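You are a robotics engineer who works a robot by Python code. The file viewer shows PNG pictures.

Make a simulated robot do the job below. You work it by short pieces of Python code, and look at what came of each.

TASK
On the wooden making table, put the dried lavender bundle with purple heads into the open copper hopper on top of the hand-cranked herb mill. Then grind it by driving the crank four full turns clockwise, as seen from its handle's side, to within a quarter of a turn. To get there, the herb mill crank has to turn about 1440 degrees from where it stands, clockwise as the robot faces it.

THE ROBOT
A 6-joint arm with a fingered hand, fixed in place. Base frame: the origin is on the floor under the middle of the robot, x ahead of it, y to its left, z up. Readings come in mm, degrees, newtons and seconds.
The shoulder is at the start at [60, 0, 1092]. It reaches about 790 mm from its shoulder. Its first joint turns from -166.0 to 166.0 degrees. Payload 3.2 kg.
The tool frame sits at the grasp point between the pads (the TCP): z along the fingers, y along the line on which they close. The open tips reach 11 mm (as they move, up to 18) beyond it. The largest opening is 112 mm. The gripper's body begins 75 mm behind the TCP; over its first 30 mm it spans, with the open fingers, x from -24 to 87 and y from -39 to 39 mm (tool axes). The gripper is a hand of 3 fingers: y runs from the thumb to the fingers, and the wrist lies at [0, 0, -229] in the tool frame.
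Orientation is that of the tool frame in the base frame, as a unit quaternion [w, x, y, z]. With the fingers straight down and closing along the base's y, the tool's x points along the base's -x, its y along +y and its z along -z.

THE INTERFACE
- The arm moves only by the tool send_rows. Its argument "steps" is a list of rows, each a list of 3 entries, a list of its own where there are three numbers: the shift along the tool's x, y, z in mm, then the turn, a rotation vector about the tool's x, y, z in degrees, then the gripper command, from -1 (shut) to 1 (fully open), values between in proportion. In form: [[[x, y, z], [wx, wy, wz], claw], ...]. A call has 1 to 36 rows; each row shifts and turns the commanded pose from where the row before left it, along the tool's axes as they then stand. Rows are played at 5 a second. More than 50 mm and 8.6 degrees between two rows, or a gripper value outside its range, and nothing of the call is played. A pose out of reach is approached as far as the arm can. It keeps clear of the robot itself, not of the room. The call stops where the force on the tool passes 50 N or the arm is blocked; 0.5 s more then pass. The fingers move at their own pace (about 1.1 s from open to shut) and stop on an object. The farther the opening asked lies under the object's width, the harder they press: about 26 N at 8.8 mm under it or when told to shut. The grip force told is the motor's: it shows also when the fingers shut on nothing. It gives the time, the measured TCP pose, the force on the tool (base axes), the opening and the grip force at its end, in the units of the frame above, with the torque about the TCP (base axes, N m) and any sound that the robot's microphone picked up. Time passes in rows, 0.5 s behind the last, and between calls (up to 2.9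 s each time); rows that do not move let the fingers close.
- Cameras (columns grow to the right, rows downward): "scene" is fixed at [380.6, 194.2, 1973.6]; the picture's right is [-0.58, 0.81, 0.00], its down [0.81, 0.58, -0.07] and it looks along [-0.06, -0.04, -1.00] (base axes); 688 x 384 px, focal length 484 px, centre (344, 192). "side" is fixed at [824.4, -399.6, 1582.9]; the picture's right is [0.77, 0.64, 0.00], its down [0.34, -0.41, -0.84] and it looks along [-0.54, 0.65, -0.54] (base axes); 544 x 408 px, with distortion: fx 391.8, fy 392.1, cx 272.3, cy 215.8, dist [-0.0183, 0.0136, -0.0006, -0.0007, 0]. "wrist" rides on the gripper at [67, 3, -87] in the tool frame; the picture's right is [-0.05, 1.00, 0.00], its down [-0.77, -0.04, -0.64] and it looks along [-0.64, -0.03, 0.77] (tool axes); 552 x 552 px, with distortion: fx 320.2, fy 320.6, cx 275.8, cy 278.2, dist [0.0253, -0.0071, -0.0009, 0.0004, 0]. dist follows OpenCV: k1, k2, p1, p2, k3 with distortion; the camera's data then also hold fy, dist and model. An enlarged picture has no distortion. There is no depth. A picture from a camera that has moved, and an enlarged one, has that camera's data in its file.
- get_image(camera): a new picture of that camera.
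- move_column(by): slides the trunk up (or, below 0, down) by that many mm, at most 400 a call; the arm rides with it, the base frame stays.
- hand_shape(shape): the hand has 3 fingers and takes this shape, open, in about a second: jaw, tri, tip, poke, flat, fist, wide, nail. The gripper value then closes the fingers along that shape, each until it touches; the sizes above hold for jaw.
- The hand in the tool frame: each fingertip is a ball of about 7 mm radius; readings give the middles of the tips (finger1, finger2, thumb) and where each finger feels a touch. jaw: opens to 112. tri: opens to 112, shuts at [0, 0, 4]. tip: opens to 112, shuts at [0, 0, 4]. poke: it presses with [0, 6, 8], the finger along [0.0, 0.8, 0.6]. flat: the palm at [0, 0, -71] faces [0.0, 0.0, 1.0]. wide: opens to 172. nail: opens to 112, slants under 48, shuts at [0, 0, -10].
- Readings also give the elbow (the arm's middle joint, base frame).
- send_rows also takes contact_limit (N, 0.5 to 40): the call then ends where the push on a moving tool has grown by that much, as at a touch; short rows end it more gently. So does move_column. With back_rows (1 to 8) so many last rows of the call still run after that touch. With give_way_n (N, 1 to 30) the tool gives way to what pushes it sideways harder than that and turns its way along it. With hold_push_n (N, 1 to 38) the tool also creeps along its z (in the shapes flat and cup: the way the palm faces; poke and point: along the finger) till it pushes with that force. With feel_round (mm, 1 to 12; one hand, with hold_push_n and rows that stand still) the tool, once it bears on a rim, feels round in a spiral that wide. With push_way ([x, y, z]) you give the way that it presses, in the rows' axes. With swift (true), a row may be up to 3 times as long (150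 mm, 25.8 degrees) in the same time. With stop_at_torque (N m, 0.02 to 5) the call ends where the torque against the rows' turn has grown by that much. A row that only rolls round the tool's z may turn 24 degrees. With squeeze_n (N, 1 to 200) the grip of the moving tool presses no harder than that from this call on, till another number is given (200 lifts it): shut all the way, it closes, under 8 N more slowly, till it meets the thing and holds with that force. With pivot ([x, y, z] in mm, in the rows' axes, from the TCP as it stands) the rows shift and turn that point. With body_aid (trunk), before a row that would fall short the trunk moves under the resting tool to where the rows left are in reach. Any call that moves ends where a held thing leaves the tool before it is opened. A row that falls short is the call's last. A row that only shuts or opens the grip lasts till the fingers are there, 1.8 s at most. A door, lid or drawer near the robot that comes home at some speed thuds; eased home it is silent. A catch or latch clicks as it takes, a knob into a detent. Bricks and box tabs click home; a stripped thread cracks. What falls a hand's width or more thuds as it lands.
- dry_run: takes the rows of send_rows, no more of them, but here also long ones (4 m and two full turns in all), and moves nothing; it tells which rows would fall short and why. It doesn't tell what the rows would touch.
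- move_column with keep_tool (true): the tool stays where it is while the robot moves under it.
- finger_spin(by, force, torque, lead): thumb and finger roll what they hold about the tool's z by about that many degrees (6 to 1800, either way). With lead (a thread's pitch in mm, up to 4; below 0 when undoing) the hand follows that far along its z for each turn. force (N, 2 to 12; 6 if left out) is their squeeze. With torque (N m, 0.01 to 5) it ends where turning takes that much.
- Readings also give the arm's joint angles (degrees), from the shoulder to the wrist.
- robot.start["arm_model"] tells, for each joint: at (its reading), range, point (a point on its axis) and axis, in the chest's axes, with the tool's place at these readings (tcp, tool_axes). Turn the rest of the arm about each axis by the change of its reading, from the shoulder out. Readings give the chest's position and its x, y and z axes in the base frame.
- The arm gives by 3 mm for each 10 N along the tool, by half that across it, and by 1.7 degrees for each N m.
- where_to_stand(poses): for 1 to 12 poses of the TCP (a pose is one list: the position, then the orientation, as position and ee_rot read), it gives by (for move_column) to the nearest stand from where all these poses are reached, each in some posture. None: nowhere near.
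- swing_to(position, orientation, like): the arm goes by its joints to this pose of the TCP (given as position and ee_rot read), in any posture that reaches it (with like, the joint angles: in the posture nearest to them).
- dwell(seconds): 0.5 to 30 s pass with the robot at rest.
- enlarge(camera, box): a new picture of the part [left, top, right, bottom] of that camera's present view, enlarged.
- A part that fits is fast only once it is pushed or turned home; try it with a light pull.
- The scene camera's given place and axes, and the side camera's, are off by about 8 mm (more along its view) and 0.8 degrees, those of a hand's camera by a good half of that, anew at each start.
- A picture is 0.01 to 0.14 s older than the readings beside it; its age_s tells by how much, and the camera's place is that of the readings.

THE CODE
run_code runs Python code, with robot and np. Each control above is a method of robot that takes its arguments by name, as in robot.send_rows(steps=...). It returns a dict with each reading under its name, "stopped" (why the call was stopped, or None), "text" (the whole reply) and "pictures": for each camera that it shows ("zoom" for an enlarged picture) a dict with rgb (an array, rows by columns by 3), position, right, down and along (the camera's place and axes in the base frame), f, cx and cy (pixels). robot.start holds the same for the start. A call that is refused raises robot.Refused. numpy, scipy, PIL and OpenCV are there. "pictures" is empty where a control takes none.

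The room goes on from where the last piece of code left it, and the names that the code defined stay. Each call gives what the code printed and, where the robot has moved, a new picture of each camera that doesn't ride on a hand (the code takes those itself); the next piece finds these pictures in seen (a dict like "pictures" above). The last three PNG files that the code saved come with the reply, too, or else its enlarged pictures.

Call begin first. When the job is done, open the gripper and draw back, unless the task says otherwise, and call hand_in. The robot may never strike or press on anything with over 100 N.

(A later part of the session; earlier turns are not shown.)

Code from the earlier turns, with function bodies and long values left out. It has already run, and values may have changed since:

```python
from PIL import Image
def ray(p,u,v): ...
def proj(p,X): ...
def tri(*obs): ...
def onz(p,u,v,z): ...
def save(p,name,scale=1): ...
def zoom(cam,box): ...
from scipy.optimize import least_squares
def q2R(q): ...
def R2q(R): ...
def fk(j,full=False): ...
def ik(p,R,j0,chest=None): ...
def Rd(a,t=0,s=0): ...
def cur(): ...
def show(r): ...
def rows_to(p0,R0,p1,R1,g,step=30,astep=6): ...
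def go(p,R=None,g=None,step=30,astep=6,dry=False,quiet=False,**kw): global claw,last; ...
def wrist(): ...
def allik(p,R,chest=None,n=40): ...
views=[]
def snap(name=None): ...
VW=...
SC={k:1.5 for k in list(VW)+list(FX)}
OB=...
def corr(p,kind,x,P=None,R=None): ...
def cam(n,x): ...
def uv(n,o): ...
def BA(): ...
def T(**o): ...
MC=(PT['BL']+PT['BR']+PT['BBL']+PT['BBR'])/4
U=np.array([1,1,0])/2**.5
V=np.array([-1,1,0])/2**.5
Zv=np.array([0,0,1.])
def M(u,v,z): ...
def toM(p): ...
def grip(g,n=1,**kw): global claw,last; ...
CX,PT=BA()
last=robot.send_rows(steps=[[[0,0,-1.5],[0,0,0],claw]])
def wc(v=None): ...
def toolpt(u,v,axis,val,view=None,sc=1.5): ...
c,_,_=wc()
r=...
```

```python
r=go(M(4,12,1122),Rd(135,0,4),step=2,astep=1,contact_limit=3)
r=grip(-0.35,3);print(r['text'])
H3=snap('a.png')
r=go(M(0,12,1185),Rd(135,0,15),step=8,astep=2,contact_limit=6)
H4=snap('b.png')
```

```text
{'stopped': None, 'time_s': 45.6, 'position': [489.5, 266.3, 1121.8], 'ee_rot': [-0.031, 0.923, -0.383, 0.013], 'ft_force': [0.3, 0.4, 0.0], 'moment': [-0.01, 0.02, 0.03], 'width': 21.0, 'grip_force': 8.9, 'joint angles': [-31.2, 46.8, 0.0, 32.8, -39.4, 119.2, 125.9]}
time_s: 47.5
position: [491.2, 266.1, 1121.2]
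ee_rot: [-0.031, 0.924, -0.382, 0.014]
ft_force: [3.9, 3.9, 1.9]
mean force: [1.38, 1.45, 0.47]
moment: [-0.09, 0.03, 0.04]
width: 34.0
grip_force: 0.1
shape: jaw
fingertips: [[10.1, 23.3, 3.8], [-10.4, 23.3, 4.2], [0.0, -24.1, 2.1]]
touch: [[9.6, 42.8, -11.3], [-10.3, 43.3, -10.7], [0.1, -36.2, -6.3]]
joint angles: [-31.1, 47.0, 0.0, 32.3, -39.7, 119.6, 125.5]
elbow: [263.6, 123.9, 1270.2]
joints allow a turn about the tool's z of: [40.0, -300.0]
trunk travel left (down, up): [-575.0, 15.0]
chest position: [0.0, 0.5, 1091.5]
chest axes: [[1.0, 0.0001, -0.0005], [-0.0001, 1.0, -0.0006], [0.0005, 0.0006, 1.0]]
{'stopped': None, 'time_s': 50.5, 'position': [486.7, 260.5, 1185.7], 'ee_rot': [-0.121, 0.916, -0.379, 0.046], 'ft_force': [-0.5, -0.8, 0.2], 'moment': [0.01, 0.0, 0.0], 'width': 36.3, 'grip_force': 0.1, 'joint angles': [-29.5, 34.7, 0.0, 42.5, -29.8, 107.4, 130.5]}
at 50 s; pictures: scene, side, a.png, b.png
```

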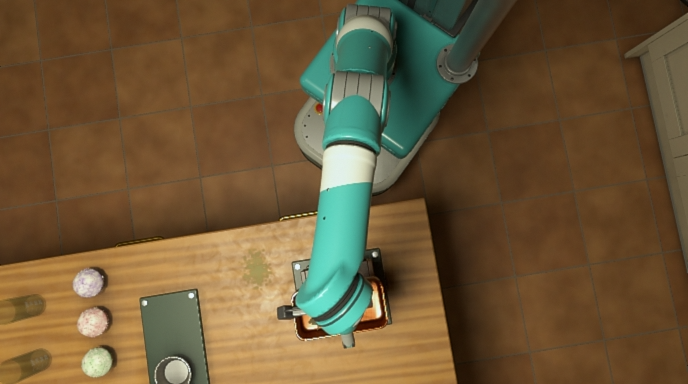

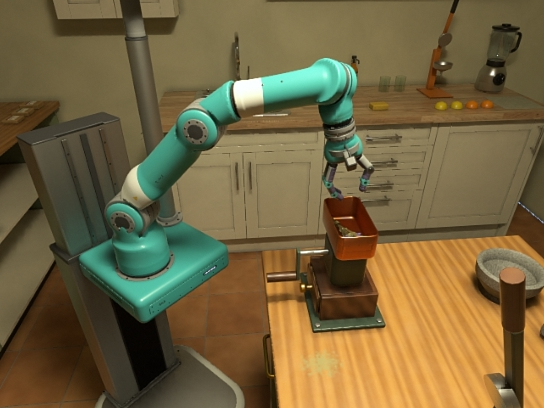

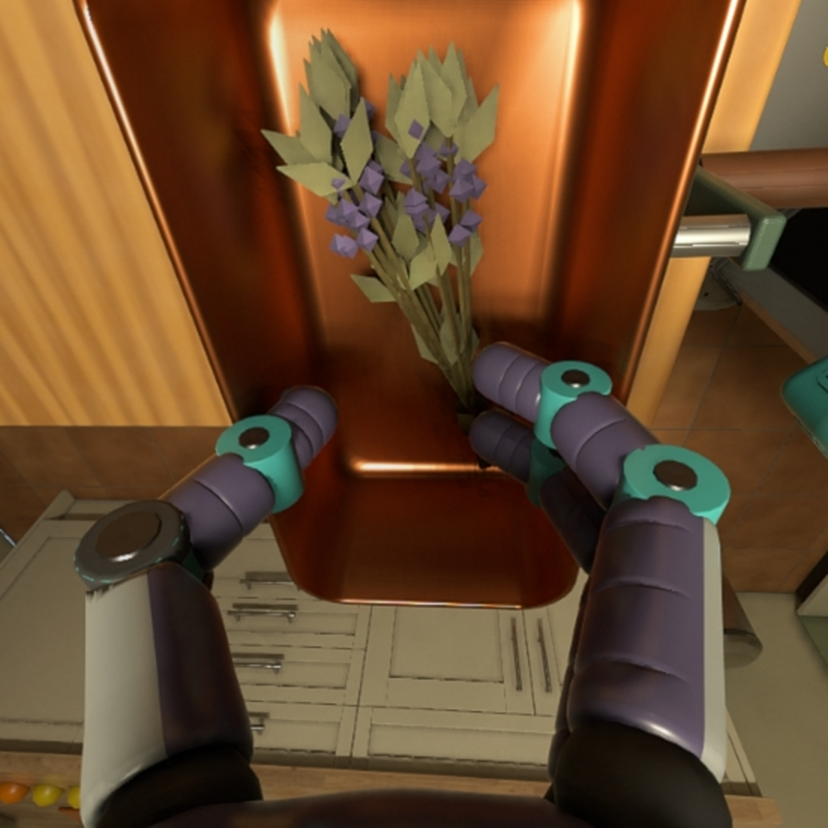

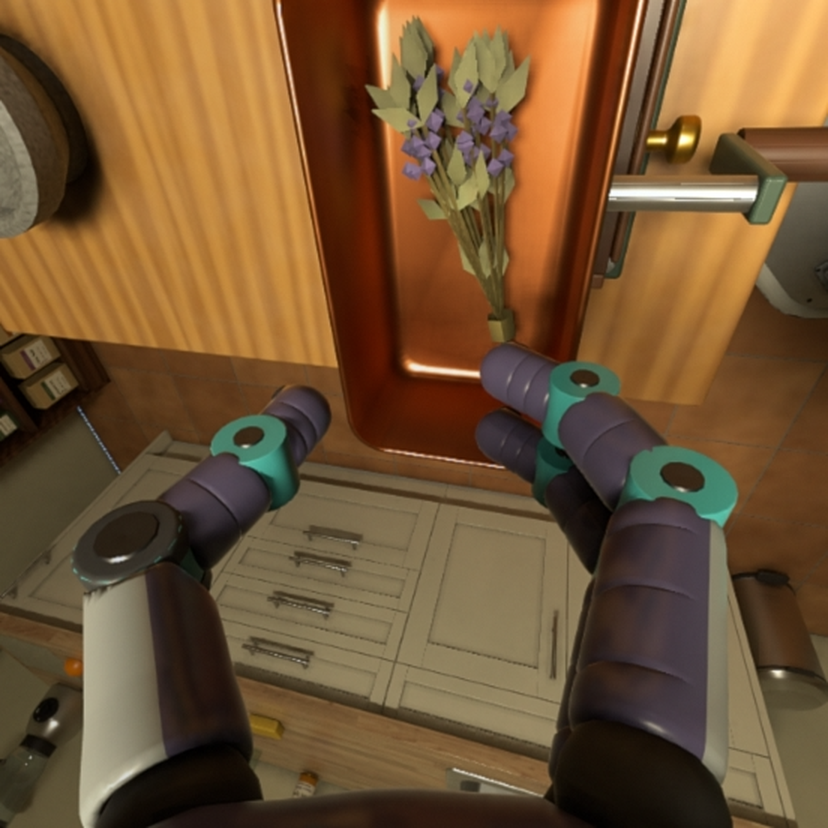

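```python
vH4=views[-1]
for dz in (0,-80):
  for tilt in (0,):
    ch=np.array([0,1.3,1092+dz]);j=np.array([-19.7,15,0,120,-5,50,-140.])
    print('dz',dz,'tilt',tilt)
    for th in range(0,360,45):
        t=np.radians(th);j,e=ik(M(-150,68*np.sin(t),1037-68*np.cos(t)),Rd(45,tilt),j,ch);print(th,j,round(e,2))
r=go((430,170,1200),Rd(135,0,10),step=25,astep=4)
r=go((400,100,1190),Rd(180),step=25,astep=6)
r=go((380,90,1170),Rd(270),astep=8)
r=go((350,100,1150),Rd(360),astep=8)
r=go(M(-200,0,1120),Rd(45),astep=8)
C1=snap('a.png')
```

```text
dz 0 tilt 0
0 [ -24.02   22.98    0.    110.03  -14.55   54.82 -125.51] 0.0
45 [ -31.47   18.51    0.    112.06  -15.43   57.74 -118.94] 0.0
90 [ -34.71   13.37    0.    107.82  -19.01   69.09 -119.28] 0.0
135 [ -31.47   11.16    0.     99.83  -23.4    81.72 -126.92] 0.0
180 [ -24.03   13.14    0.     92.7   -25.89   88.26 -136.86] 0.0
225 [ -17.25   17.66    0.     90.64  -24.67   85.12 -142.41] 0.0
270 [ -14.66   21.96    0.     94.94  -20.77   74.34 -141.1 ] 0.0
315 [ -17.25   24.13    0.    102.96  -16.71   61.92 -134.45] 0.0
dz -80 tilt 0
0 [ -24.02   15.8     0.    101.51  -20.6    73.85 -131.57] 0.0
45 [ -31.47   11.98    0.    102.36  -21.89   77.54 -125.41] 0.0
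90 [ -34.71    9.26    0.     95.29  -26.54   89.92 -126.82] 0.0
135 [ -31.47    9.77    0.     84.15  -32.65  104.04 -136.17] 0.0
180 [ -24.03   13.23    0.     75.11  -36.49  111.86 -147.46] 0.0
225 [ -17.25   16.99    0.     74.14  -34.5   107.9  -152.24] 0.0
270 [ -14.66   18.79    0.     81.96  -28.57   94.86 -148.9 ] 0.0
315 [ -17.25   18.35    0.     93.22  -23.13   80.99 -140.87] 0.0
{'stopped': None, 'time_s': 51.9, 'position': [428.8, 172.1, 1197.6], 'ee_rot': [-0.082, 0.92, -0.381, 0.035], 'ft_force': [0.2, -0.3, -0.5], 'moment': [0.01, -0.01, -0.01], 'width': 36.4, 'grip_force': 0.0, 'joint angles': [-22.7, 15.3, 0.0, 70.0, -28.2, 102.7, 125.8]}
{'stopped': None, 'time_s': 53.9, 'position': [401.5, 98.2, 1191.4], 'ee_rot': [-0.001, 1.0, -0.002, 0.0], 'ft_force': [0.3, -0.5, 0.6], 'moment': [0.0, -0.01, 0.01], 'width': 36.4, 'grip_force': 0.1, 'joint angles': [-16.0, 12.0, 0.0, 75.3, -37.0, 113.1, 69.1]}
{'stopped': None, 'time_s': 56.7, 'position': [379.0, 89.4, 1170.3], 'ee_rot': [0.001, 0.705, 0.709, 0.0], 'ft_force': [0.5, 0.5, -0.9], 'moment': [0.02, 0.0, -0.02], 'width': 36.4, 'grip_force': 0.0, 'joint angles': [-15.8, 6.9, 0.0, 86.7, -33.0, 104.5, -17.3]}
{'stopped': None, 'time_s': 59.6, 'position': [350.7, 100.0, 1149.1], 'ee_rot': [0.0, 0.0, 1.0, 0.001], 'ft_force': [-0.9, 0.0, -0.9], 'moment': [0.01, -0.01, -0.01], 'width': 36.4, 'grip_force': 0.0, 'joint angles': [-19.0, 1.9, 0.0, 97.3, -29.5, 96.9, -100.4]}
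{'stopped': None, 'time_s': 61.1, 'position': [352.3, 114.2, 1119.6], 'ee_rot': [-0.002, -0.383, 0.924, -0.001], 'ft_force': [0.8, -0.5, -1.0], 'moment': [0.01, -0.02, -0.02], 'width': 36.4, 'grip_force': 0.1, 'joint angles': [-21.3, 3.9, 0.0, 101.5, -26.4, 89.1, -139.9]}
at 61 s; pictures: scene, side, a.png
```

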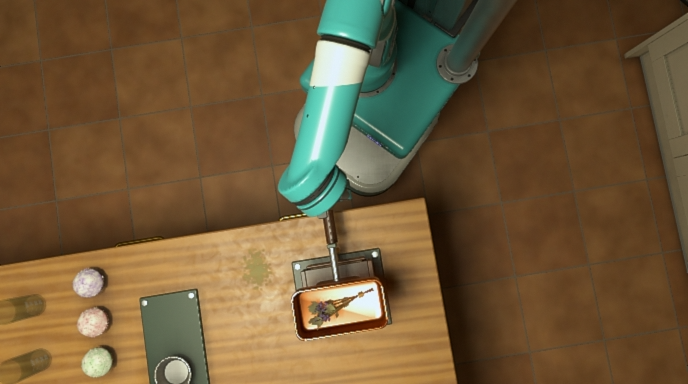

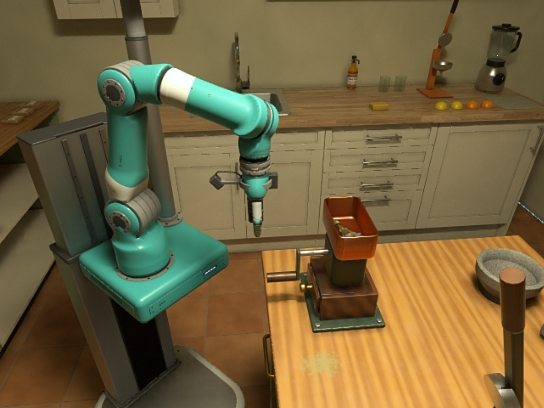

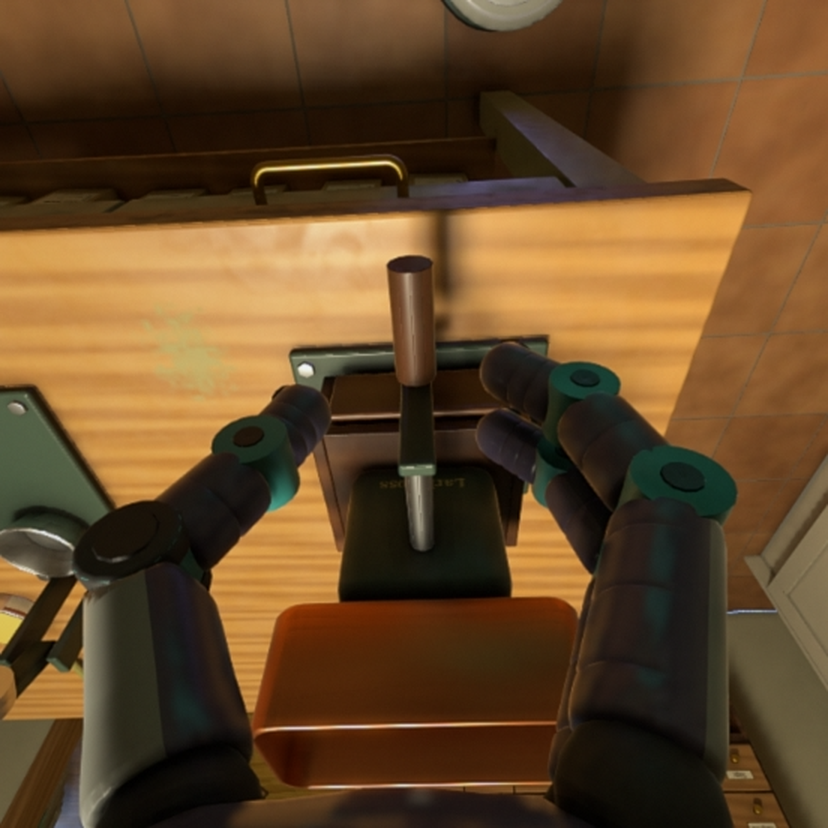

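```python
vC1=views[-1]
r=go(M(-235,-70,1010),Rd(65,10),g=1,step=20,astep=4)
C2=snap();vC2=views[-1]
ZC2=zoom('wrist',[150,200,450,500]);save(ZC2,'a.png',1.5)
r=go(M(-235,70,1010),Rd(25,10),g=1,step=20,astep=4)
C3=snap();vC3=views[-1]
ZC3=zoom('wrist',[120,200,420,500]);save(ZC3,'b.png',1.5)
```

```text
{'stopped': None, 'time_s': 62.9, 'position': [377.3, 45.3, 1018.0], 'ee_rot': [0.068, -0.522, 0.849, 0.041], 'ft_force': [0.4, 0.4, 0.0], 'moment': [-0.02, -0.02, -0.02], 'width': 111.1, 'grip_force': 0.0, 'joint angles': [-2.3, 8.3, 0.0, 120.1, -4.0, 55.6, -172.6]}
{'stopped': None, 'time_s': 65.6, 'position': [279.8, 135.9, 1009.8], 'ee_rot': [0.084, -0.216, 0.973, 0.018], 'ft_force': [0.4, 0.9, -0.8], 'moment': [-0.01, 0.0, 0.01], 'width': 111.1, 'grip_force': 0.1, 'joint angles': [-33.0, -5.2, 0.0, 138.5, -13.6, 43.0, -91.2]}
at 66 s; pictures: scene, side, a.png, b.png
```

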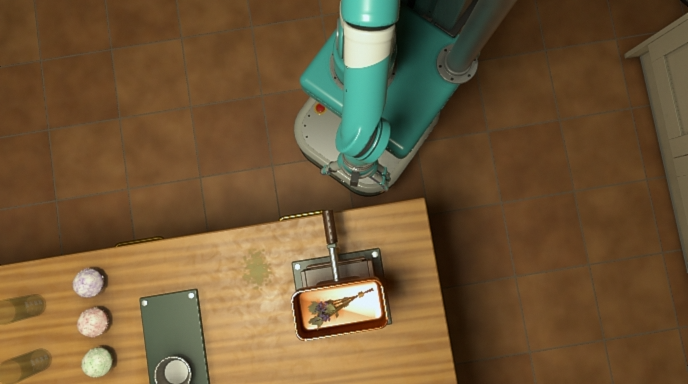

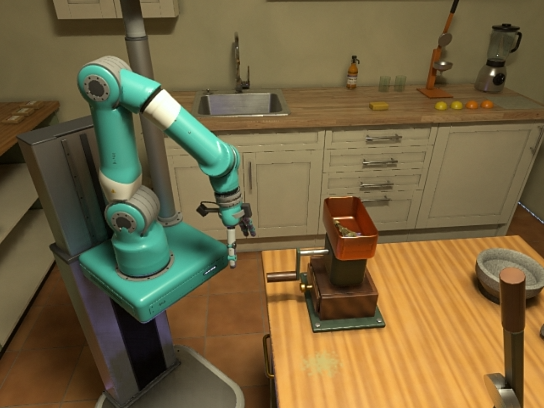

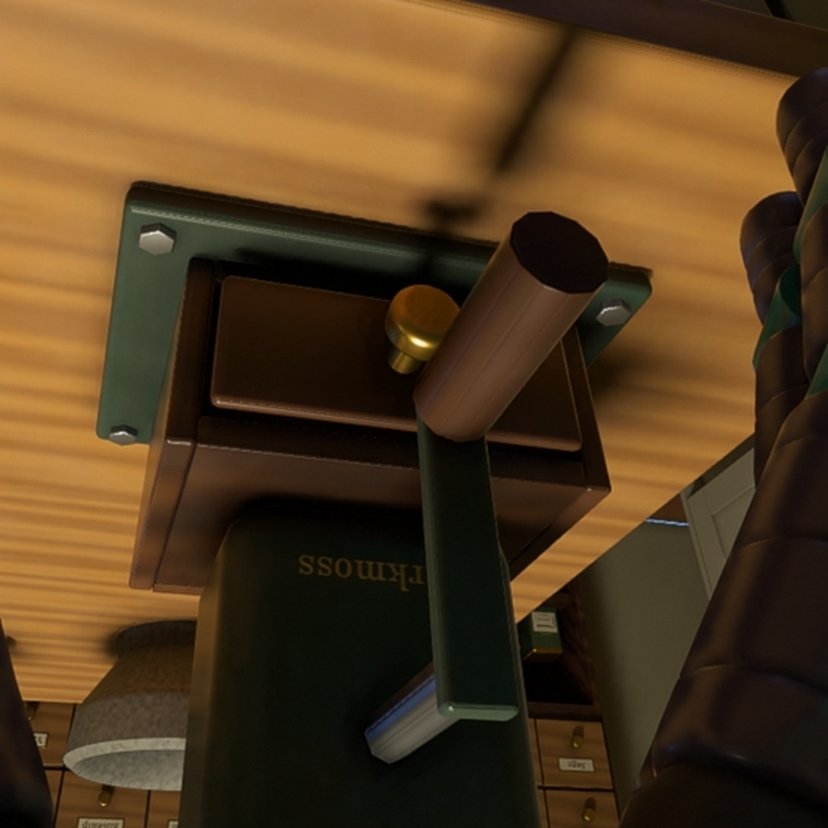

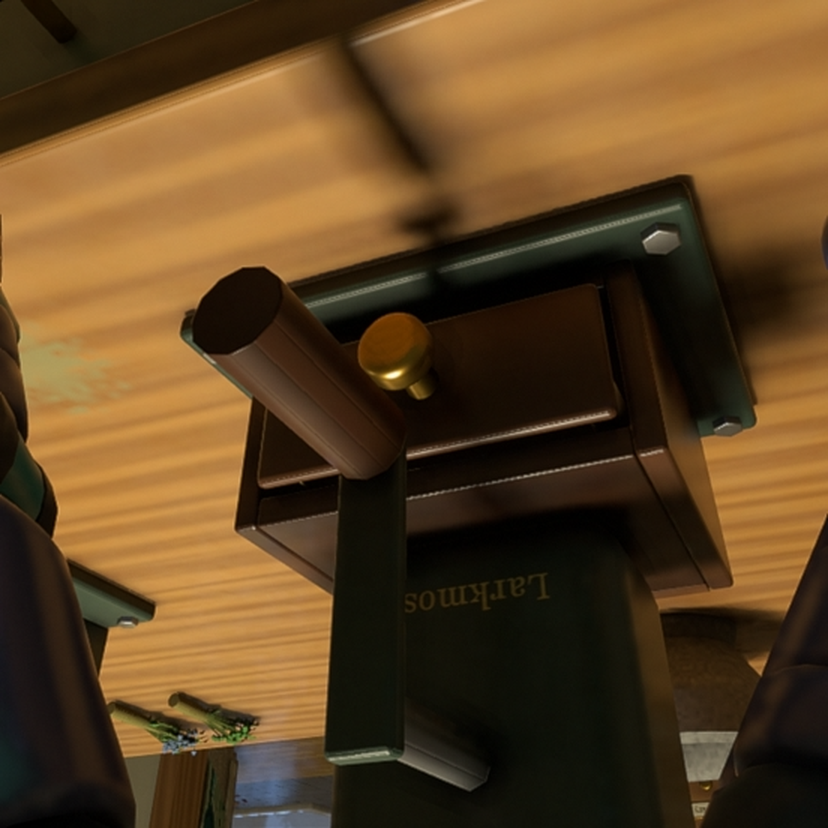

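```python
VW['ZC2']=(ZC2,vC2[1],vC2[2]);VW['ZC3']=(ZC3,vC3[1],vC3[2]);VW['C1']=vC1;VW['H4']=vH4
for k in('ZC2','ZC3','C1','H4'):SC[k]=1.5
OB['BL'].update(ZC2=(156,238),C1=(305,370));OB['BR'].update(ZC2=(613,313),ZC3=(660,238))
OB['BBL'].update(ZC2=(122,435));OB['BBR'].update(ZC3=(727,426))
OB['hend'].update(ZC2=(559,253),ZC3=(238,311),C1=(409,264))
OB['armtop']=dict(Z1=(390,338),W2=(399,579),S2=(461,294),D2=(335,89),ZC2=(478,712),ZC3=(363,757),C1=(417,469),H4=(766,200))
CX,PT=BA()
for k in('hend','armtop','BL','BR','BBL','BBR'):print(k,toM(PT[k]))
# silhouettes of shaft (axis along U): points on both edges
def sil(pts,x0):
    def f(x):
        r=[]
        for n,o in pts:
            oo,d=ray(cam(n,CX),*uv(n,o));nn=np.cross(d,U);nn/=np.linalg.norm(nn)
            r.append(abs((M(0,x[0],x[1])-oo)@nn)-x[2])
        return r
    s=least_squares(f,x0);print(s.x,np.round(s.fun,1))
sil([('ZC2',(368,731)),('ZC2',(430,665)),('ZC2',(392,763)),('ZC2',(450,724)),('ZC3',(412,706)),('ZC3',(470,746)),('ZC3',(405,763)),('ZC3',(468,790)),('H4',(680,175)),('H4',(680,211)),('C1',(407,500)),('C1',(432,500)),('Z1',(381,400)),('Z1',(415,400)),('W7',(378,531)),('W7',(384,552))],[0,1037,7])
sil([('ZC2',(465,302)),('ZC2',(548,357)),('ZC3',(340,348)),('ZC3',(270,412)),('C1',(391,320)),('C1',(434,320)),('H4',(790,127)),('H4',(800,181)),('W7',(470,429)),('W7',(478,458)),('Z1',(362,160)),('Z1',(417,160))],[0,969,11])
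print(toM(T(ZC2=(452,408),ZC3=(371,446),D2=(324,250),W7=(431,457))[0]))
```

```text
rms 0.9231205122149618 max 3.866464667217982
[[ 4.77  3.   -3.04 -0.22  0.29  0.21]
 [-0.84 -3.5  -4.82 -0.93  0.36  0.01]
 [-4.2   8.38 -3.03 -0.02  0.13  0.08]]
BL [505.97 142.8  897.31]
BR [383.43 265.27 897.33]
BBL [608.27 245.39 896.57]
BBR [484.55 366.82 896.54]
P1 [693.19  -9.51 897.64]
P2 [763.94 -81.   898.86]
stem [544.02 141.05 888.93]
tie [554.48 119.01 890.16]
hend [369.55 129.22 969.93]
corner [217.14 282.16 880.71]
estop [  76.59 -152.99  260.33]
tip [607.75  25.65 889.36]
armtop [ 419.47  179.48 1045.83]
hend [-177.58    0.83  969.93]
armtop [-106.74    1.07 1045.83]
BL [-71.51 -86.03 897.31]
BR [-71.56  87.22 897.33]
BBL [ 73.37 -85.83 896.57]
BBR [ 71.75  87.52 896.54]
[   0.83 1037.41    6.25] [-2.4  0.3  0.2  0.3  0.5 -1.4 -1.  -0.9  0.   0.7  0.3  0.5  1.1 -0.2
  2.  -0.1]
[  0.99 970.16  11.47] [ 0.1  0.9  0.4 -0.4  0.5  0.1 -0.5  0.2 -0.1 -0.4  0.2 -1. ]
[-109.09    1.12  970.54]
at 66 s; pictures: none, as the robot has not moved
```

```python
r=go(M(-205,1,1040),Rd(45),g=-0.1,step=20,astep=4)
r=go(M(-150,1,1020),Rd(45),step=10,contact_limit=5)
r=go(M(-150,1,973),Rd(45),step=5,contact_limit=4)
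print(r['text']);print(toM(cur()[0]))
G0=snap('a.png');save(zoom('side',[235,200,345,320]),'b.png',1.5)
```

```text
{'stopped': None, 'time_s': 67.2, 'position': [350.4, 110.7, 1041.2], 'ee_rot': [-0.002, -0.385, 0.923, 0.001], 'ft_force': [-0.5, -1.2, 0.1], 'moment': [0.03, 0.04, -0.01], 'width': 52.3, 'grip_force': 0.0, 'joint angles': [-20.6, 7.7, 0.0, 114.7, -18.4, 67.8, -133.3]}
{'stopped': None, 'time_s': 69.9, 'position': [389.6, 148.6, 1018.2], 'ee_rot': [0.003, -0.38, 0.925, 0.001], 'ft_force': [0.8, 0.1, -0.3], 'moment': [0.01, 0.02, 0.0], 'width': 49.6, 'grip_force': 0.0, 'joint angles': [-24.1, 18.0, 0.0, 105.3, -17.9, 66.1, -128.7]}
{'stopped': None, 'time_s': 72.2, 'position': [390.0, 148.1, 974.5], 'ee_rot': [0.0, -0.384, 0.923, -0.004], 'ft_force': [0.2, 0.7, -0.2], 'moment': [0.01, 0.01, 0.01], 'width': 49.6, 'grip_force': 0.1, 'joint angles': [-24.5, 22.4, 0.0, 109.3, -15.7, 56.5, -125.2]}
time_s: 72.2
position: [390.0, 148.1, 974.5]
ee_rot: [0.0, -0.384, 0.923, -0.004]
ft_force: [0.2, 0.7, -0.2]
moment: [0.01, 0.01, 0.01]
width: 49.6
grip_force: 0.1
shape: jaw
fingertips: [[10.2, 31.6, 4.2], [-10.7, 30.9, 4.1], [0.5, -32.6, 3.3]]
joint angles: [-24.5, 22.4, 0.0, 109.3, -15.7, 56.5, -125.2]
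elbow: [191.2, 58.7, 1352.3]
joints allow a turn about the tool's z of: [290.0, -40.0]
trunk travel left (down, up): [-575.0, 15.0]
chest position: [0.2, -0.6, 1091.8]
chest axes: [[1.0, 0.0, -0.0001], [0.0, 1.0, -0.0001], [0.0001, 0.0001, 1.0]]
[-149.76   -0.28  974.5 ]
at 72 s; pictures: scene, side, a.png, b.png
```

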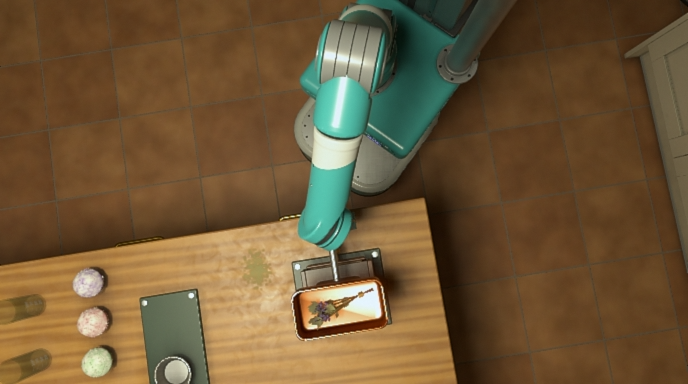

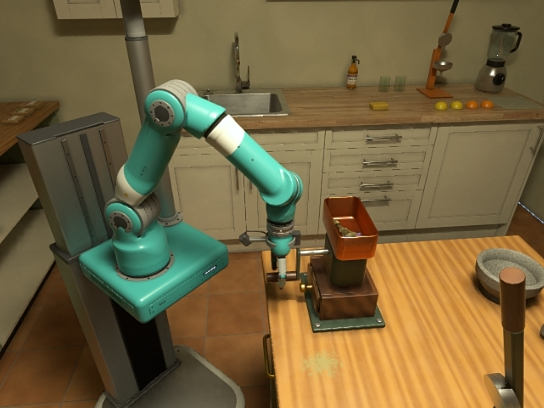

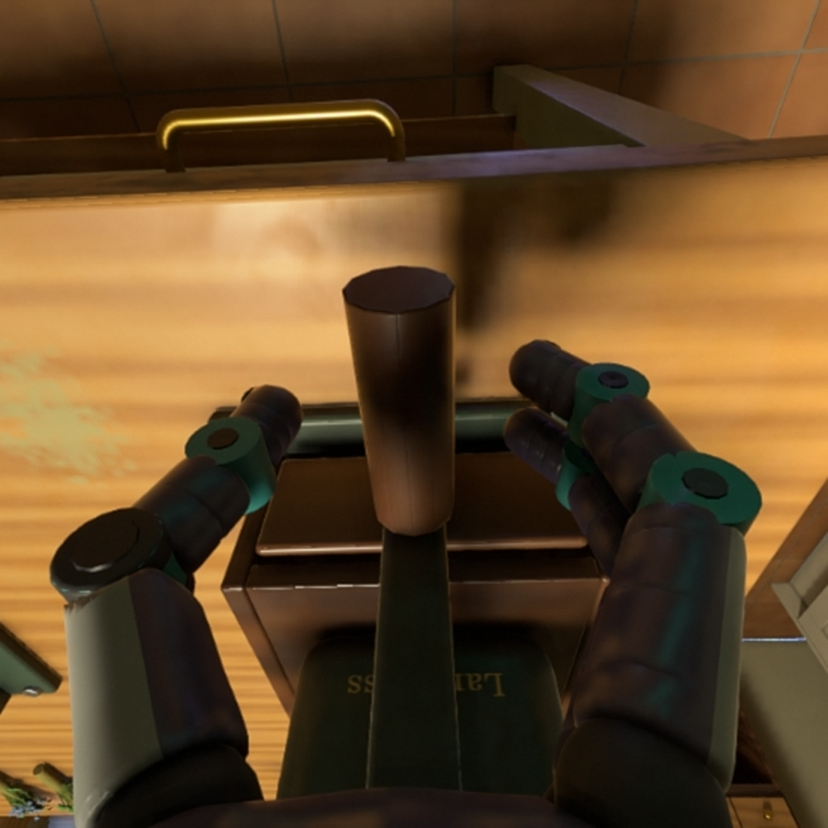

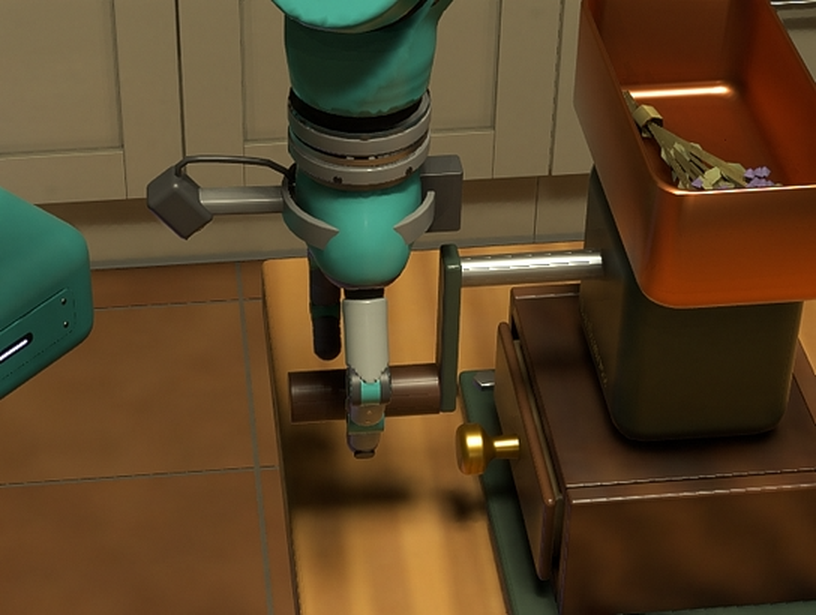

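```python
print(toolpt(398,290,0,27.8),toolpt(345,293,0,27.8),toolpt(454,288,0,27.8))
r=go(M(-151,0.5,972),Rd(45),step=5)
r=grip(-1,4,squeeze_n=200);print(r['text']);print(toM(cur()[0]))
G1=snap('a.png')
```

```text
[27.8   1.91  7.42] [27.8  -9.51  7.26] [27.8  13.88  6.96]
{'stopped': None, 'time_s': 72.8, 'position': [388.7, 148.1, 971.8], 'ee_rot': [0.003, -0.38, 0.925, 0.001], 'ft_force': [0.0, 0.3, -0.3], 'moment': [-0.02, 0.02, -0.04], 'width': 49.6, 'grip_force': 0.0, 'joint angles': [-24.2, 22.3, 0.0, 110.3, -14.4, 54.9, -125.1]}
time_s: 75.2
position: [388.8, 147.2, 971.3]
ee_rot: [0.003, -0.38, 0.925, 0.001]
ft_force: [0.6, -2.2, 0.6]
mean force: [0.3, -0.42, 0.12]
moment: [0.02, 0.02, -0.03]
width: 19.7
grip_force: 26.0
shape: jaw
fingertips: [[10.1, 16.2, 4.0], [-10.3, 16.4, 3.8], [0.0, -16.2, 3.2]]
touch: [[9.9, 11.2, 3.8], [-10.1, 12.1, 4.4], [0.3, -12.2, 3.4]]
joint angles: [-24.1, 22.4, 0.0, 110.4, -14.3, 54.9, -125.2]
elbow: [193.2, 59.2, 1352.5]
joints allow a turn about the tool's z of: [290.0, -40.0]
trunk travel left (down, up): [-575.0, 15.0]
chest position: [0.3, -0.7, 1091.8]
chest axes: [[1.0, -0.0001, -0.0002], [0.0001, 1.0, 0.0], [0.0002, 0.0, 1.0]]
[-151.25   -0.07  971.3 ]
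at 75 s; pictures: scene, side, a.png
```

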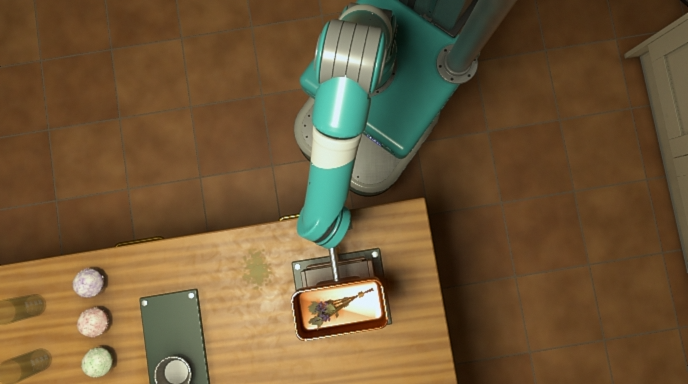

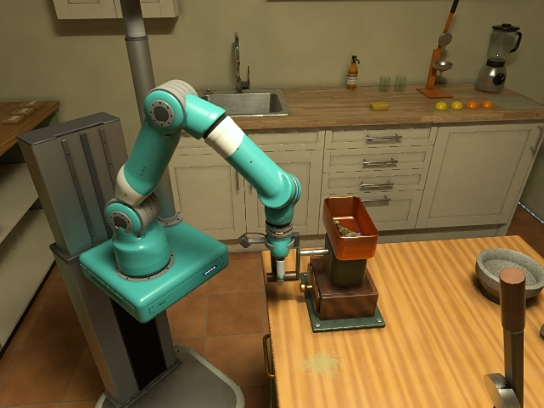

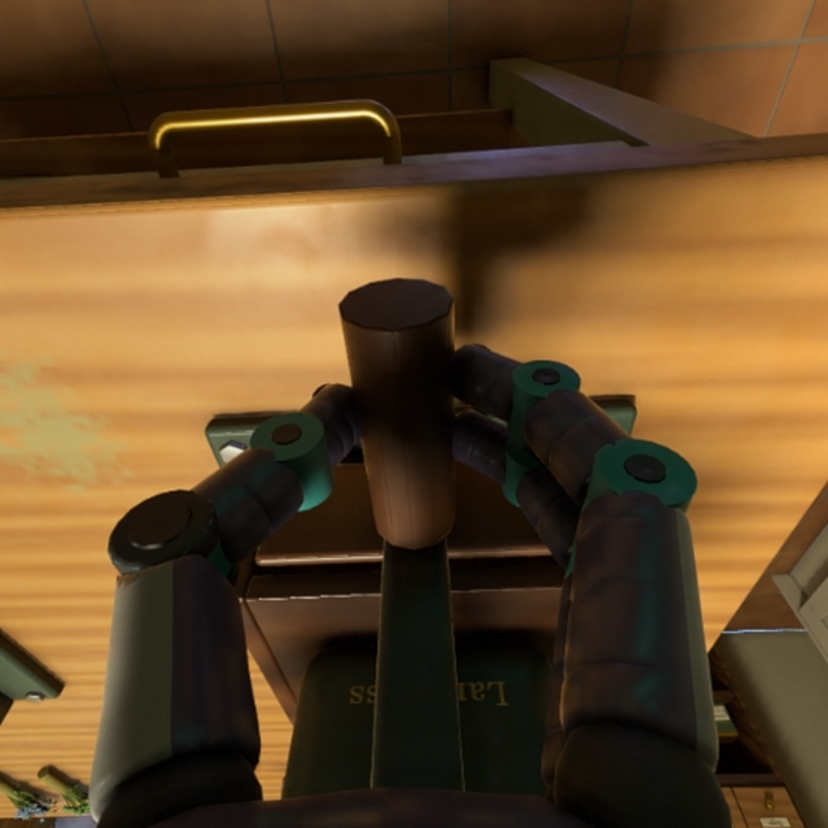

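```python
RC=67.3;theta=0.0;P0=toM(cur()[0]);CV=np.array([P0[1],P0[2]+RC]);LOG=[]
def crank(d,step=5,**kw):
    global theta,last
    n=int(np.ceil(abs(d)/step));ths=np.radians(np.linspace(theta,theta+d,n+1))
    v=RC*np.sin(ths);z=-RC*np.cos(ths)
    rows=[[[0,float(v[i+1]-v[i]),float(-(z[i+1]-z[i]))],[0,0,0],-1] for i in range(n)]
    r=robot.send_rows(steps=rows,**kw);last=r
    if not r['stopped']:theta+=d
    rep(r);return r
def rep(r):
    p=toM(r['position']);F=np.array(r['ft_force']);t=np.radians(theta)
    rad=np.sin(t)*V-np.cos(t)*Zv;tan=np.cos(t)*V+np.sin(t)*Zv
    ang=np.degrees(np.arctan2(p[1]-CV[0],-(p[2]-CV[1])))%360
    LOG.append((theta,p,F))
    print(f"th {theta:.0f} meas {ang:.1f} r {np.hypot(p[1]-CV[0],p[2]-CV[1]):.1f} p {p} Frad {F@rad:.1f} Ftan {F@tan:.1f} Fax {F@U:.1f} Mu {np.array(r['moment'])@U:.2f} w {r['width']} g {r['grip_force']} touch {r.get('touch')} stop {r['stopped']} t {r['time_s']}", [l for l in r['text'].split('\n') if 'sound' in l or 'hear' in l])
for k in range(3):
    r=crank(10,2.5,contact_limit=30)
    if r['stopped']:break
print(r['text'])
snap('a.png');
```

```text
th 10 meas 10.4 r 69.3 p [-151.6    12.45  970.4 ] Frad -1.0 Ftan -4.1 Fax 1.0 Mu 0.19 w 20.1 g 26.2 touch [[10.6, 10.6, 3.4], [-9.4, 10.9, 2.5], [-0.1, -12.8, 3.1]] stop None t 76.4 []
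th 20 meas 19.5 r 66.3 p [-151.04   22.06  976.1 ] Frad 0.5 Ftan -4.8 Fax 0.5 Mu 0.16 w 19.3 g 26.1 touch [[10.7, 9.3, 2.6], [-10.3, 10.2, 3.9], [0.6, -13.9, 4.1]] stop None t 77.7 []
th 30 meas 30.6 r 64.4 p [-151.53   32.74  983.2 ] Frad -4.7 Ftan -5.6 Fax -0.7 Mu 0.13 w 19.3 g 25.8 touch [[9.8, 9.4, 3.8], [-10.1, 9.5, 3.7], [0.1, -13.3, 5.2]] stop None t 78.9 []
time_s: 78.9
position: [365.4, 170.2, 983.2]
ee_rot: [0.002, -0.379, 0.925, 0.003]
ft_force: [4.6, -5.6, 1.3]
moment: [0.07, 0.11, -0.01]
width: 19.3
grip_force: 25.8
shape: jaw
fingertips: [[9.9, 12.5, 2.6], [-10.2, 15.0, 2.7], [-0.4, -18.2, 4.1]]
touch: [[9.8, 9.4, 3.8], [-10.1, 9.5, 3.7], [0.1, -13.3, 5.2]]
joint angles: [-29.1, 19.5, 0.0, 112.2, -14.6, 56.1, -120.6]
elbow: [172.1, 66.2, 1360.2]
joints allow a turn about the tool's z of: [290.0, -50.0]
trunk travel left (down, up): [-575.0, 15.0]
chest position: [0.8, 0.1, 1091.7]
chest axes: [[1.0, -0.0002, -0.0005], [0.0002, 1.0, 0.0005], [0.0005, -0.0005, 1.0]]
at 79 s; pictures: scene, side, a.png
```

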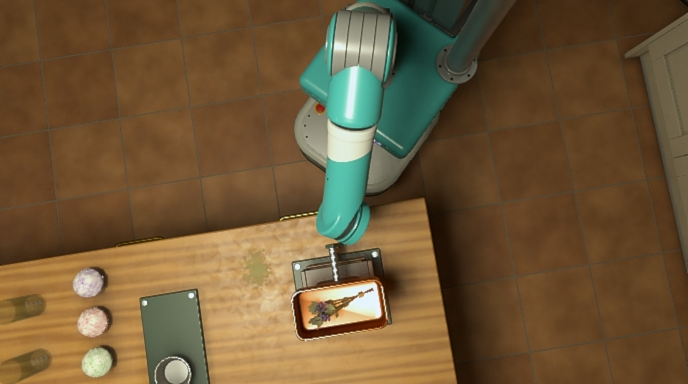

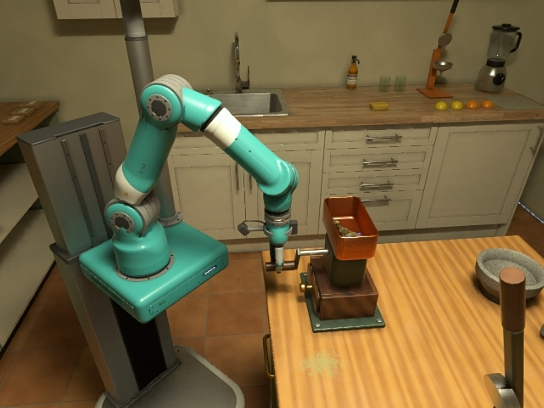

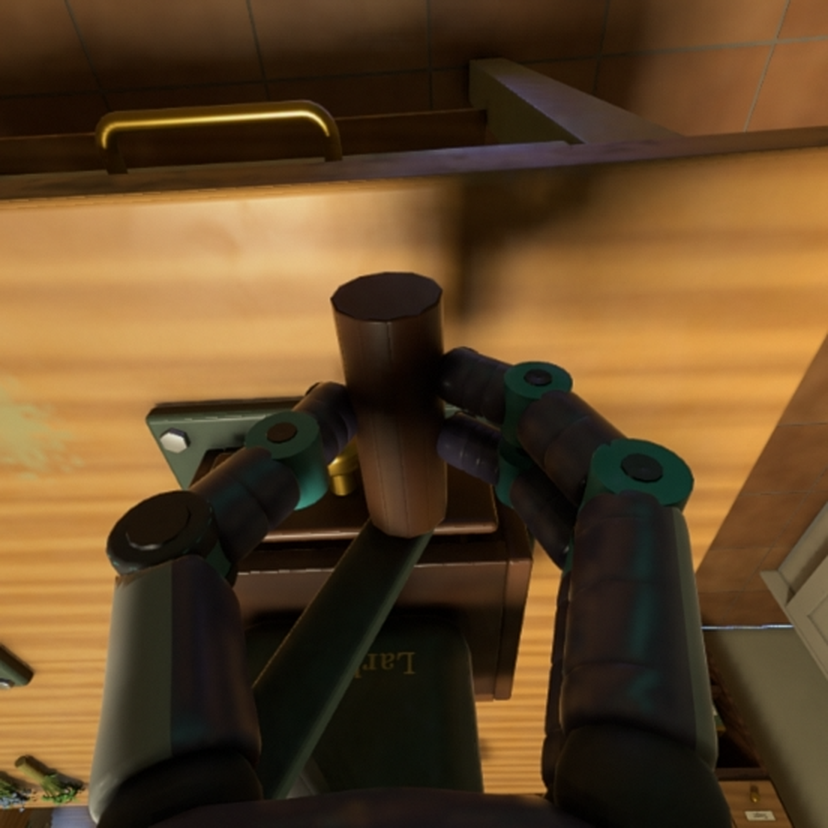

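```python
def strip(ims,name,cols=4):
    w,h=ims[0].size;rows=(len(ims)+cols-1)//cols
    S=Image.new('RGB',(w*cols,h*rows))
    for i,im in enumerate(ims):S.paste(im,((i%cols)*w,(i//cols)*h))
    S.save(name)
def hz():
    p=zoom('wrist',[190,150,350,310]);a=p['rgb'].astype(float)/255
    return Image.fromarray((a**0.6*255).astype(np.uint8)).resize((400,400),Image.LANCZOS)
ims=[hz()]
for k in range(3):
    r=crank(15,3,contact_limit=30);ims.append(hz())
    if r['stopped']:break
strip(ims,'a.png',2)
```

```text
th 45 meas 45.8 r 63.0 p [-151.46   45.11  994.7 ] Frad -12.7 Ftan -1.8 Fax -0.4 Mu -0.06 w 19.4 g 12.3 touch [[9.5, 8.8, 3.8], [-9.9, 9.1, 5.3], [0.1, -12.4, 3.9]] stop None t 80.4 []
th 45 meas 60.4 r 63.4 p [-150.97   55.08 1007.3 ] Frad -4.6 Ftan -2.4 Fax -0.4 Mu -0.10 w 16.9 g 4.6 touch [None, None, [-0.3, -12.1, 6.3]] stop stopped in row 5: the held thing left the tool; the commanded pose is now the measured one t 82.2 []
at 82 s; pictures: scene, side, a.png
```

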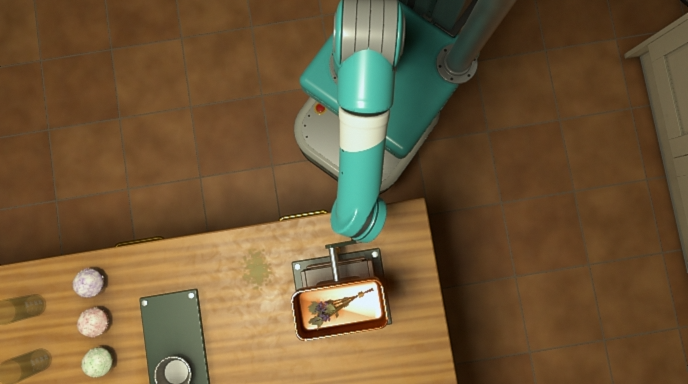

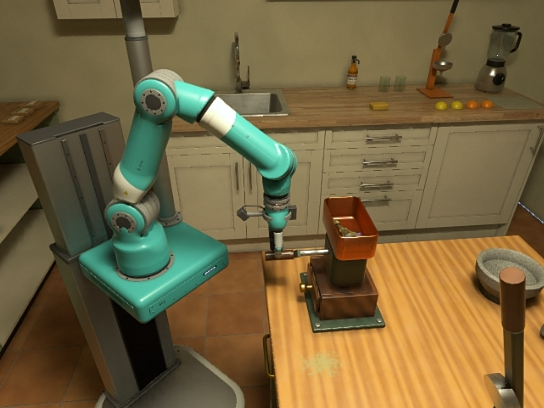

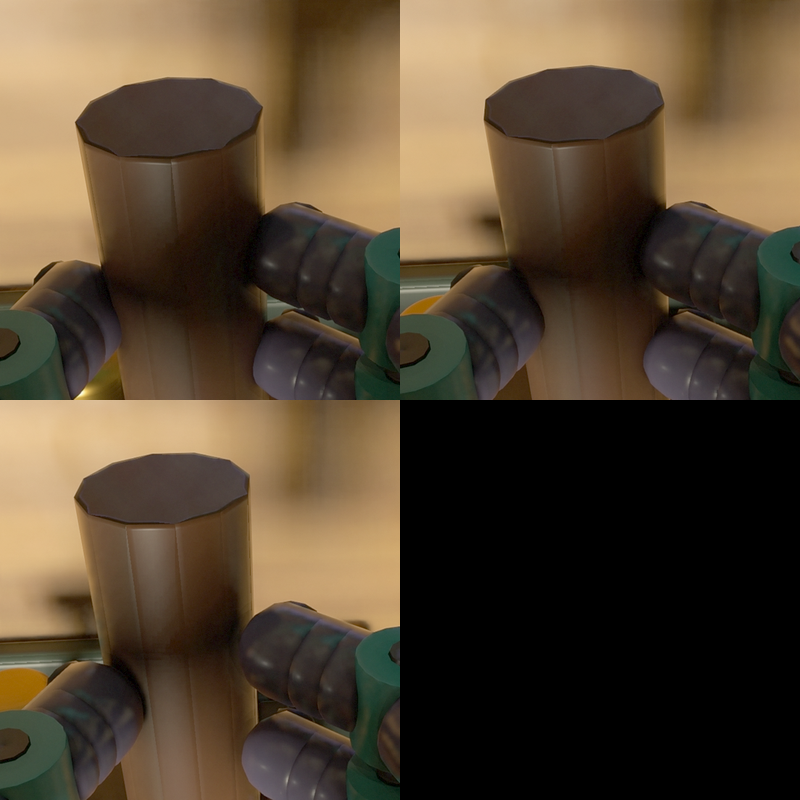

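```python
r=grip(-0.1,2);print(r['ft_force'],r.get('touch'))
p=toM(cur()[0]);print(p)
O1=snap('a.png')
r=go(M(-175,p[1],p[2]+55),Rd(45),step=10)
r=grip(-1,3);print(r['text'])
O2=snap('b.png');vO2=views[-1]
SZ=zoom('side',[225,160,345,290]);save(SZ,'c.png',1.5)
```

```text
[-0.2, -0.3, -1.3] None
[-151.04   54.45 1005.9 ]
{'stopped': None, 'time_s': 88.0, 'position': [331.0, 169.9, 1061.7], 'ee_rot': [0.001, -0.383, 0.924, -0.001], 'ft_force': [0.6, -0.1, 1.4], 'moment': [0.01, -0.02, -0.01], 'width': 50.8, 'grip_force': 0.0, 'joint angles': [-32.1, 7.7, 0.0, 109.9, -20.5, 73.4, -123.4]}
time_s: 90.7
position: [331.1, 169.9, 1061.3]
ee_rot: [0.0, -0.383, 0.924, -0.001]
ft_force: [0.3, 0.5, -0.3]
mean force: [0.04, -0.29, -0.06]
moment: [0.01, 0.0, 0.02]
width: 0.0
grip_force: 26.0
shape: jaw
fingertips: [[10.5, -5.5, -1.8], [-10.0, -5.3, -1.0], [0.1, 9.3, -3.3]]
joint angles: [-32.1, 7.8, 0.0, 109.9, -20.5, 73.4, -123.4]
elbow: [123.5, 38.6, 1378.9]
joints allow a turn about the tool's z of: [290.0, -50.0]
trunk travel left (down, up): [-575.0, 15.0]
chest position: [0.8, -0.2, 1092.0]
chest axes: [[1.0, 0.0, 0.0], [0.0, 1.0, -0.0001], [0.0, 0.0001, 1.0]]
at 91 s; pictures: scene, side, a.png, b.png, c.png
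```

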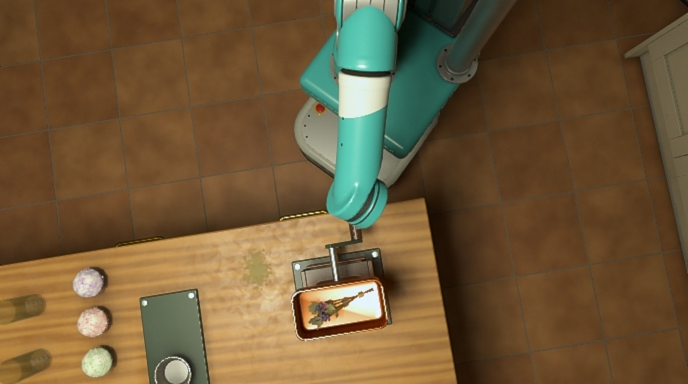

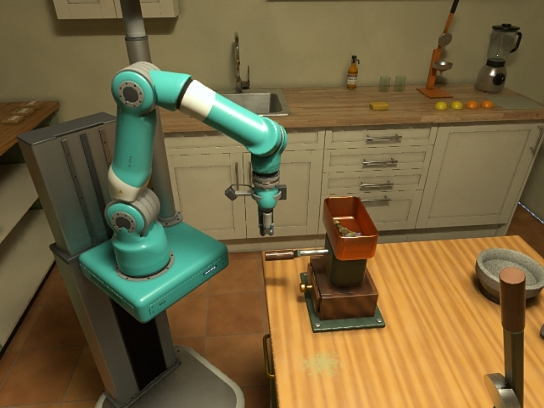

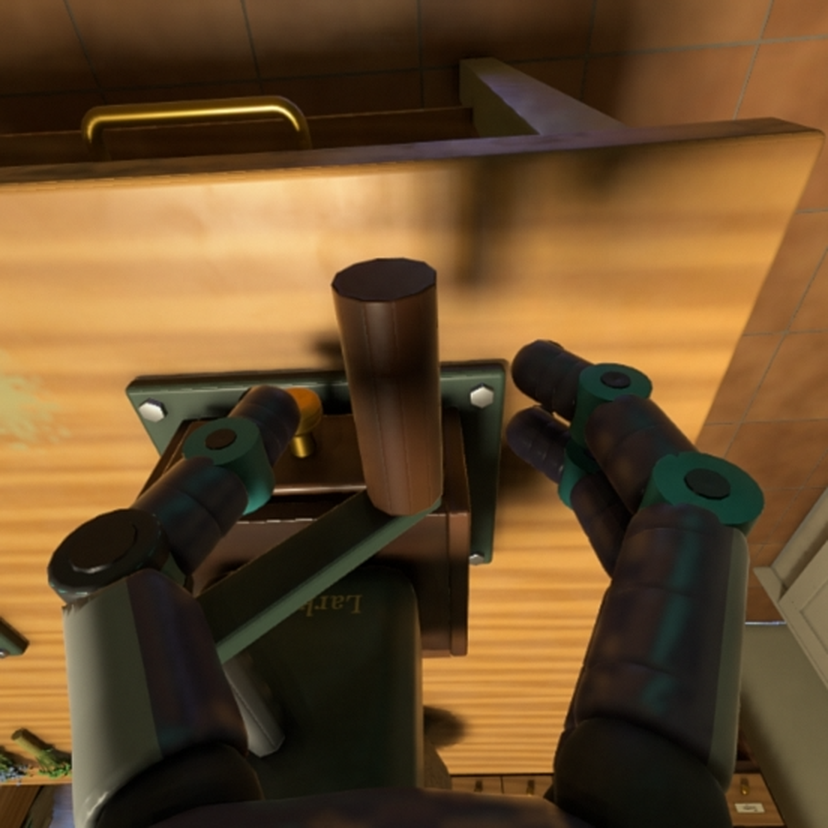

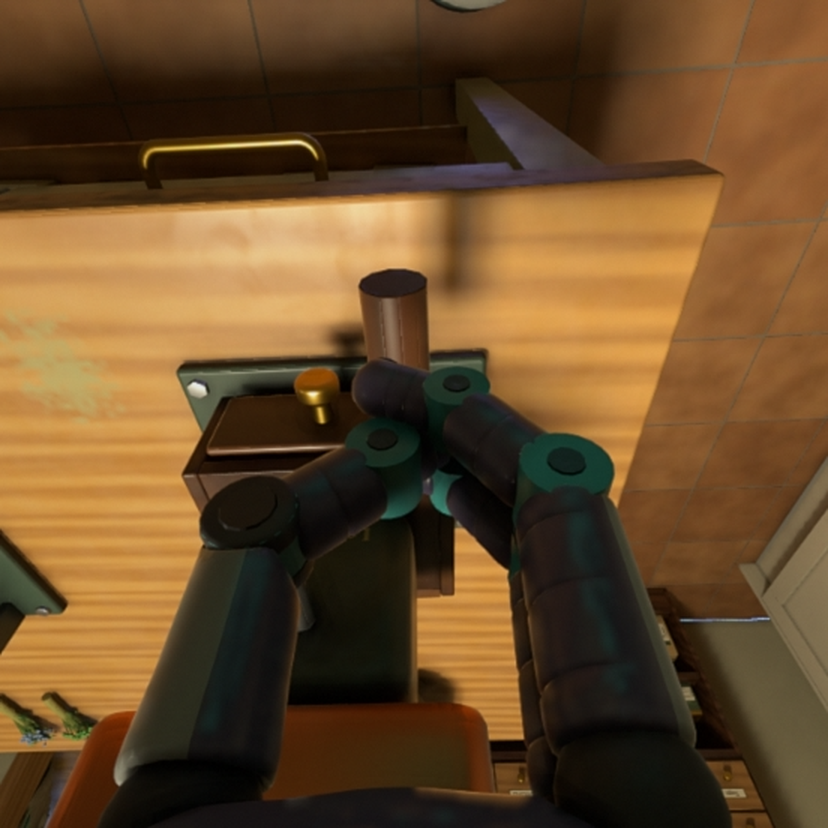

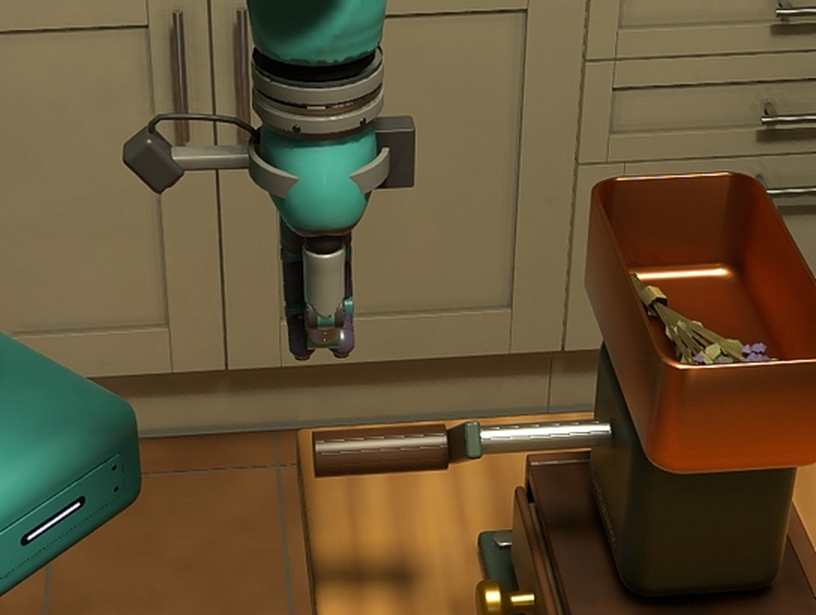

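```python
for o,x in [((456,383),19),((566,461),20),((382,438),9),((247,507),10),((385,388),10),((515,510),10),((535,640),10),((560,740),10),((300,570),0),((292,680),0),((275,770),0),((385,510),0),((445,440),10)]:
    print(o,toolpt(*o,0,x,vO2))
def onu(c,u_,v_,uval):
    o,d=ray(c,u_,v_);return toM(o+d*(uval-(o-MC)@U)/(d@U))
def onv(c,u_,v_,vval):
    o,d=ray(c,u_,v_);return toM(o+d*(vval-(o-MC)@V)/(d@V))
def ang_of(p): return np.degrees(np.arctan2(p[1]-0.8,-(p[2]-1037.4)))%360,np.hypot(p[1]-0.8,p[2]-1037.4)
h=onu(wc(vO2)[0],393/1.5,283/1.5,-177.6);print(h,ang_of(h))
h=onu(wc(views[-2])[0],385/1.5,280/1.5,-177.6);print(h,ang_of(h))
cs=corr(SZ,'d',CX);pT=toM(vO2[1]);print(pT)
for o,dv in [((414,186),-10),((414,128),-10),((412,116),10),((325,360),0),((386,100),0),((390,150),0)]:
    print(o,onv(cs,o[0]/1.5,o[1]/1.5,pT[1]+dv)-pT)
for o,vv in [((447,447),55),((315,452),55),((467,440),-8),((481,440),-8)]:print(o,onv(cs,o[0]/1.5,o[1]/1.5,vv))
print('knob',onv(cam('D2',CX),344/1.5,323/1.5,0))
```

```text
(456, 383) [ 19.     9.92 -14.39]
(566, 461) [ 20.    24.49 -36.88]
(382, 438) [  9.    -4.68 -17.66]
(247, 507) [ 10.   -26.35 -34.78]
(385, 388) [10.   -4.66 -2.37]
(515, 510) [ 10.    17.74 -37.46]
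(535, 640) [ 10.    16.74 -58.34]
(560, 740) [ 10.    17.23 -69.18]
(300, 570) [  0.   -18.41 -40.5 ]
(292, 680) [  0.   -16.29 -58.18]
(275, 770) [  0.   -16.33 -68.65]
(385, 510) [  0.    -4.44 -28.1 ]
(445, 440) [ 10.     7.48 -20.09]
[-177.6    50.93  989.46] (np.float64(46.27508246241279), np.float64(69.36252089449069))
[-177.6    51.33  992.57] (np.float64(48.422829187068764), np.float64(67.54851379922175))
[-176.     56.78 1061.3 ]
(414, 186) [ 45.61 -10.    88.97]
(414, 128) [ 45.08 -10.   119.33]
(412, 116) [ 46.66  10.   114.79]
(325, 360) [  4.35   0.   -13.93]
(386, 100) [ 33.34  -0.   128.95]
(390, 150) [ 35.43   0.   102.94]
(447, 447) [-109.55   55.    989.74]
(315, 452) [-177.38   55.    991.49]
(467, 440) [-110.19   -8.   1043.39]
(481, 440) [-103.55   -8.   1042.91]
knob [-100.23    0.    932.47]
at 91 s; pictures: none, as the robot has not moved
```

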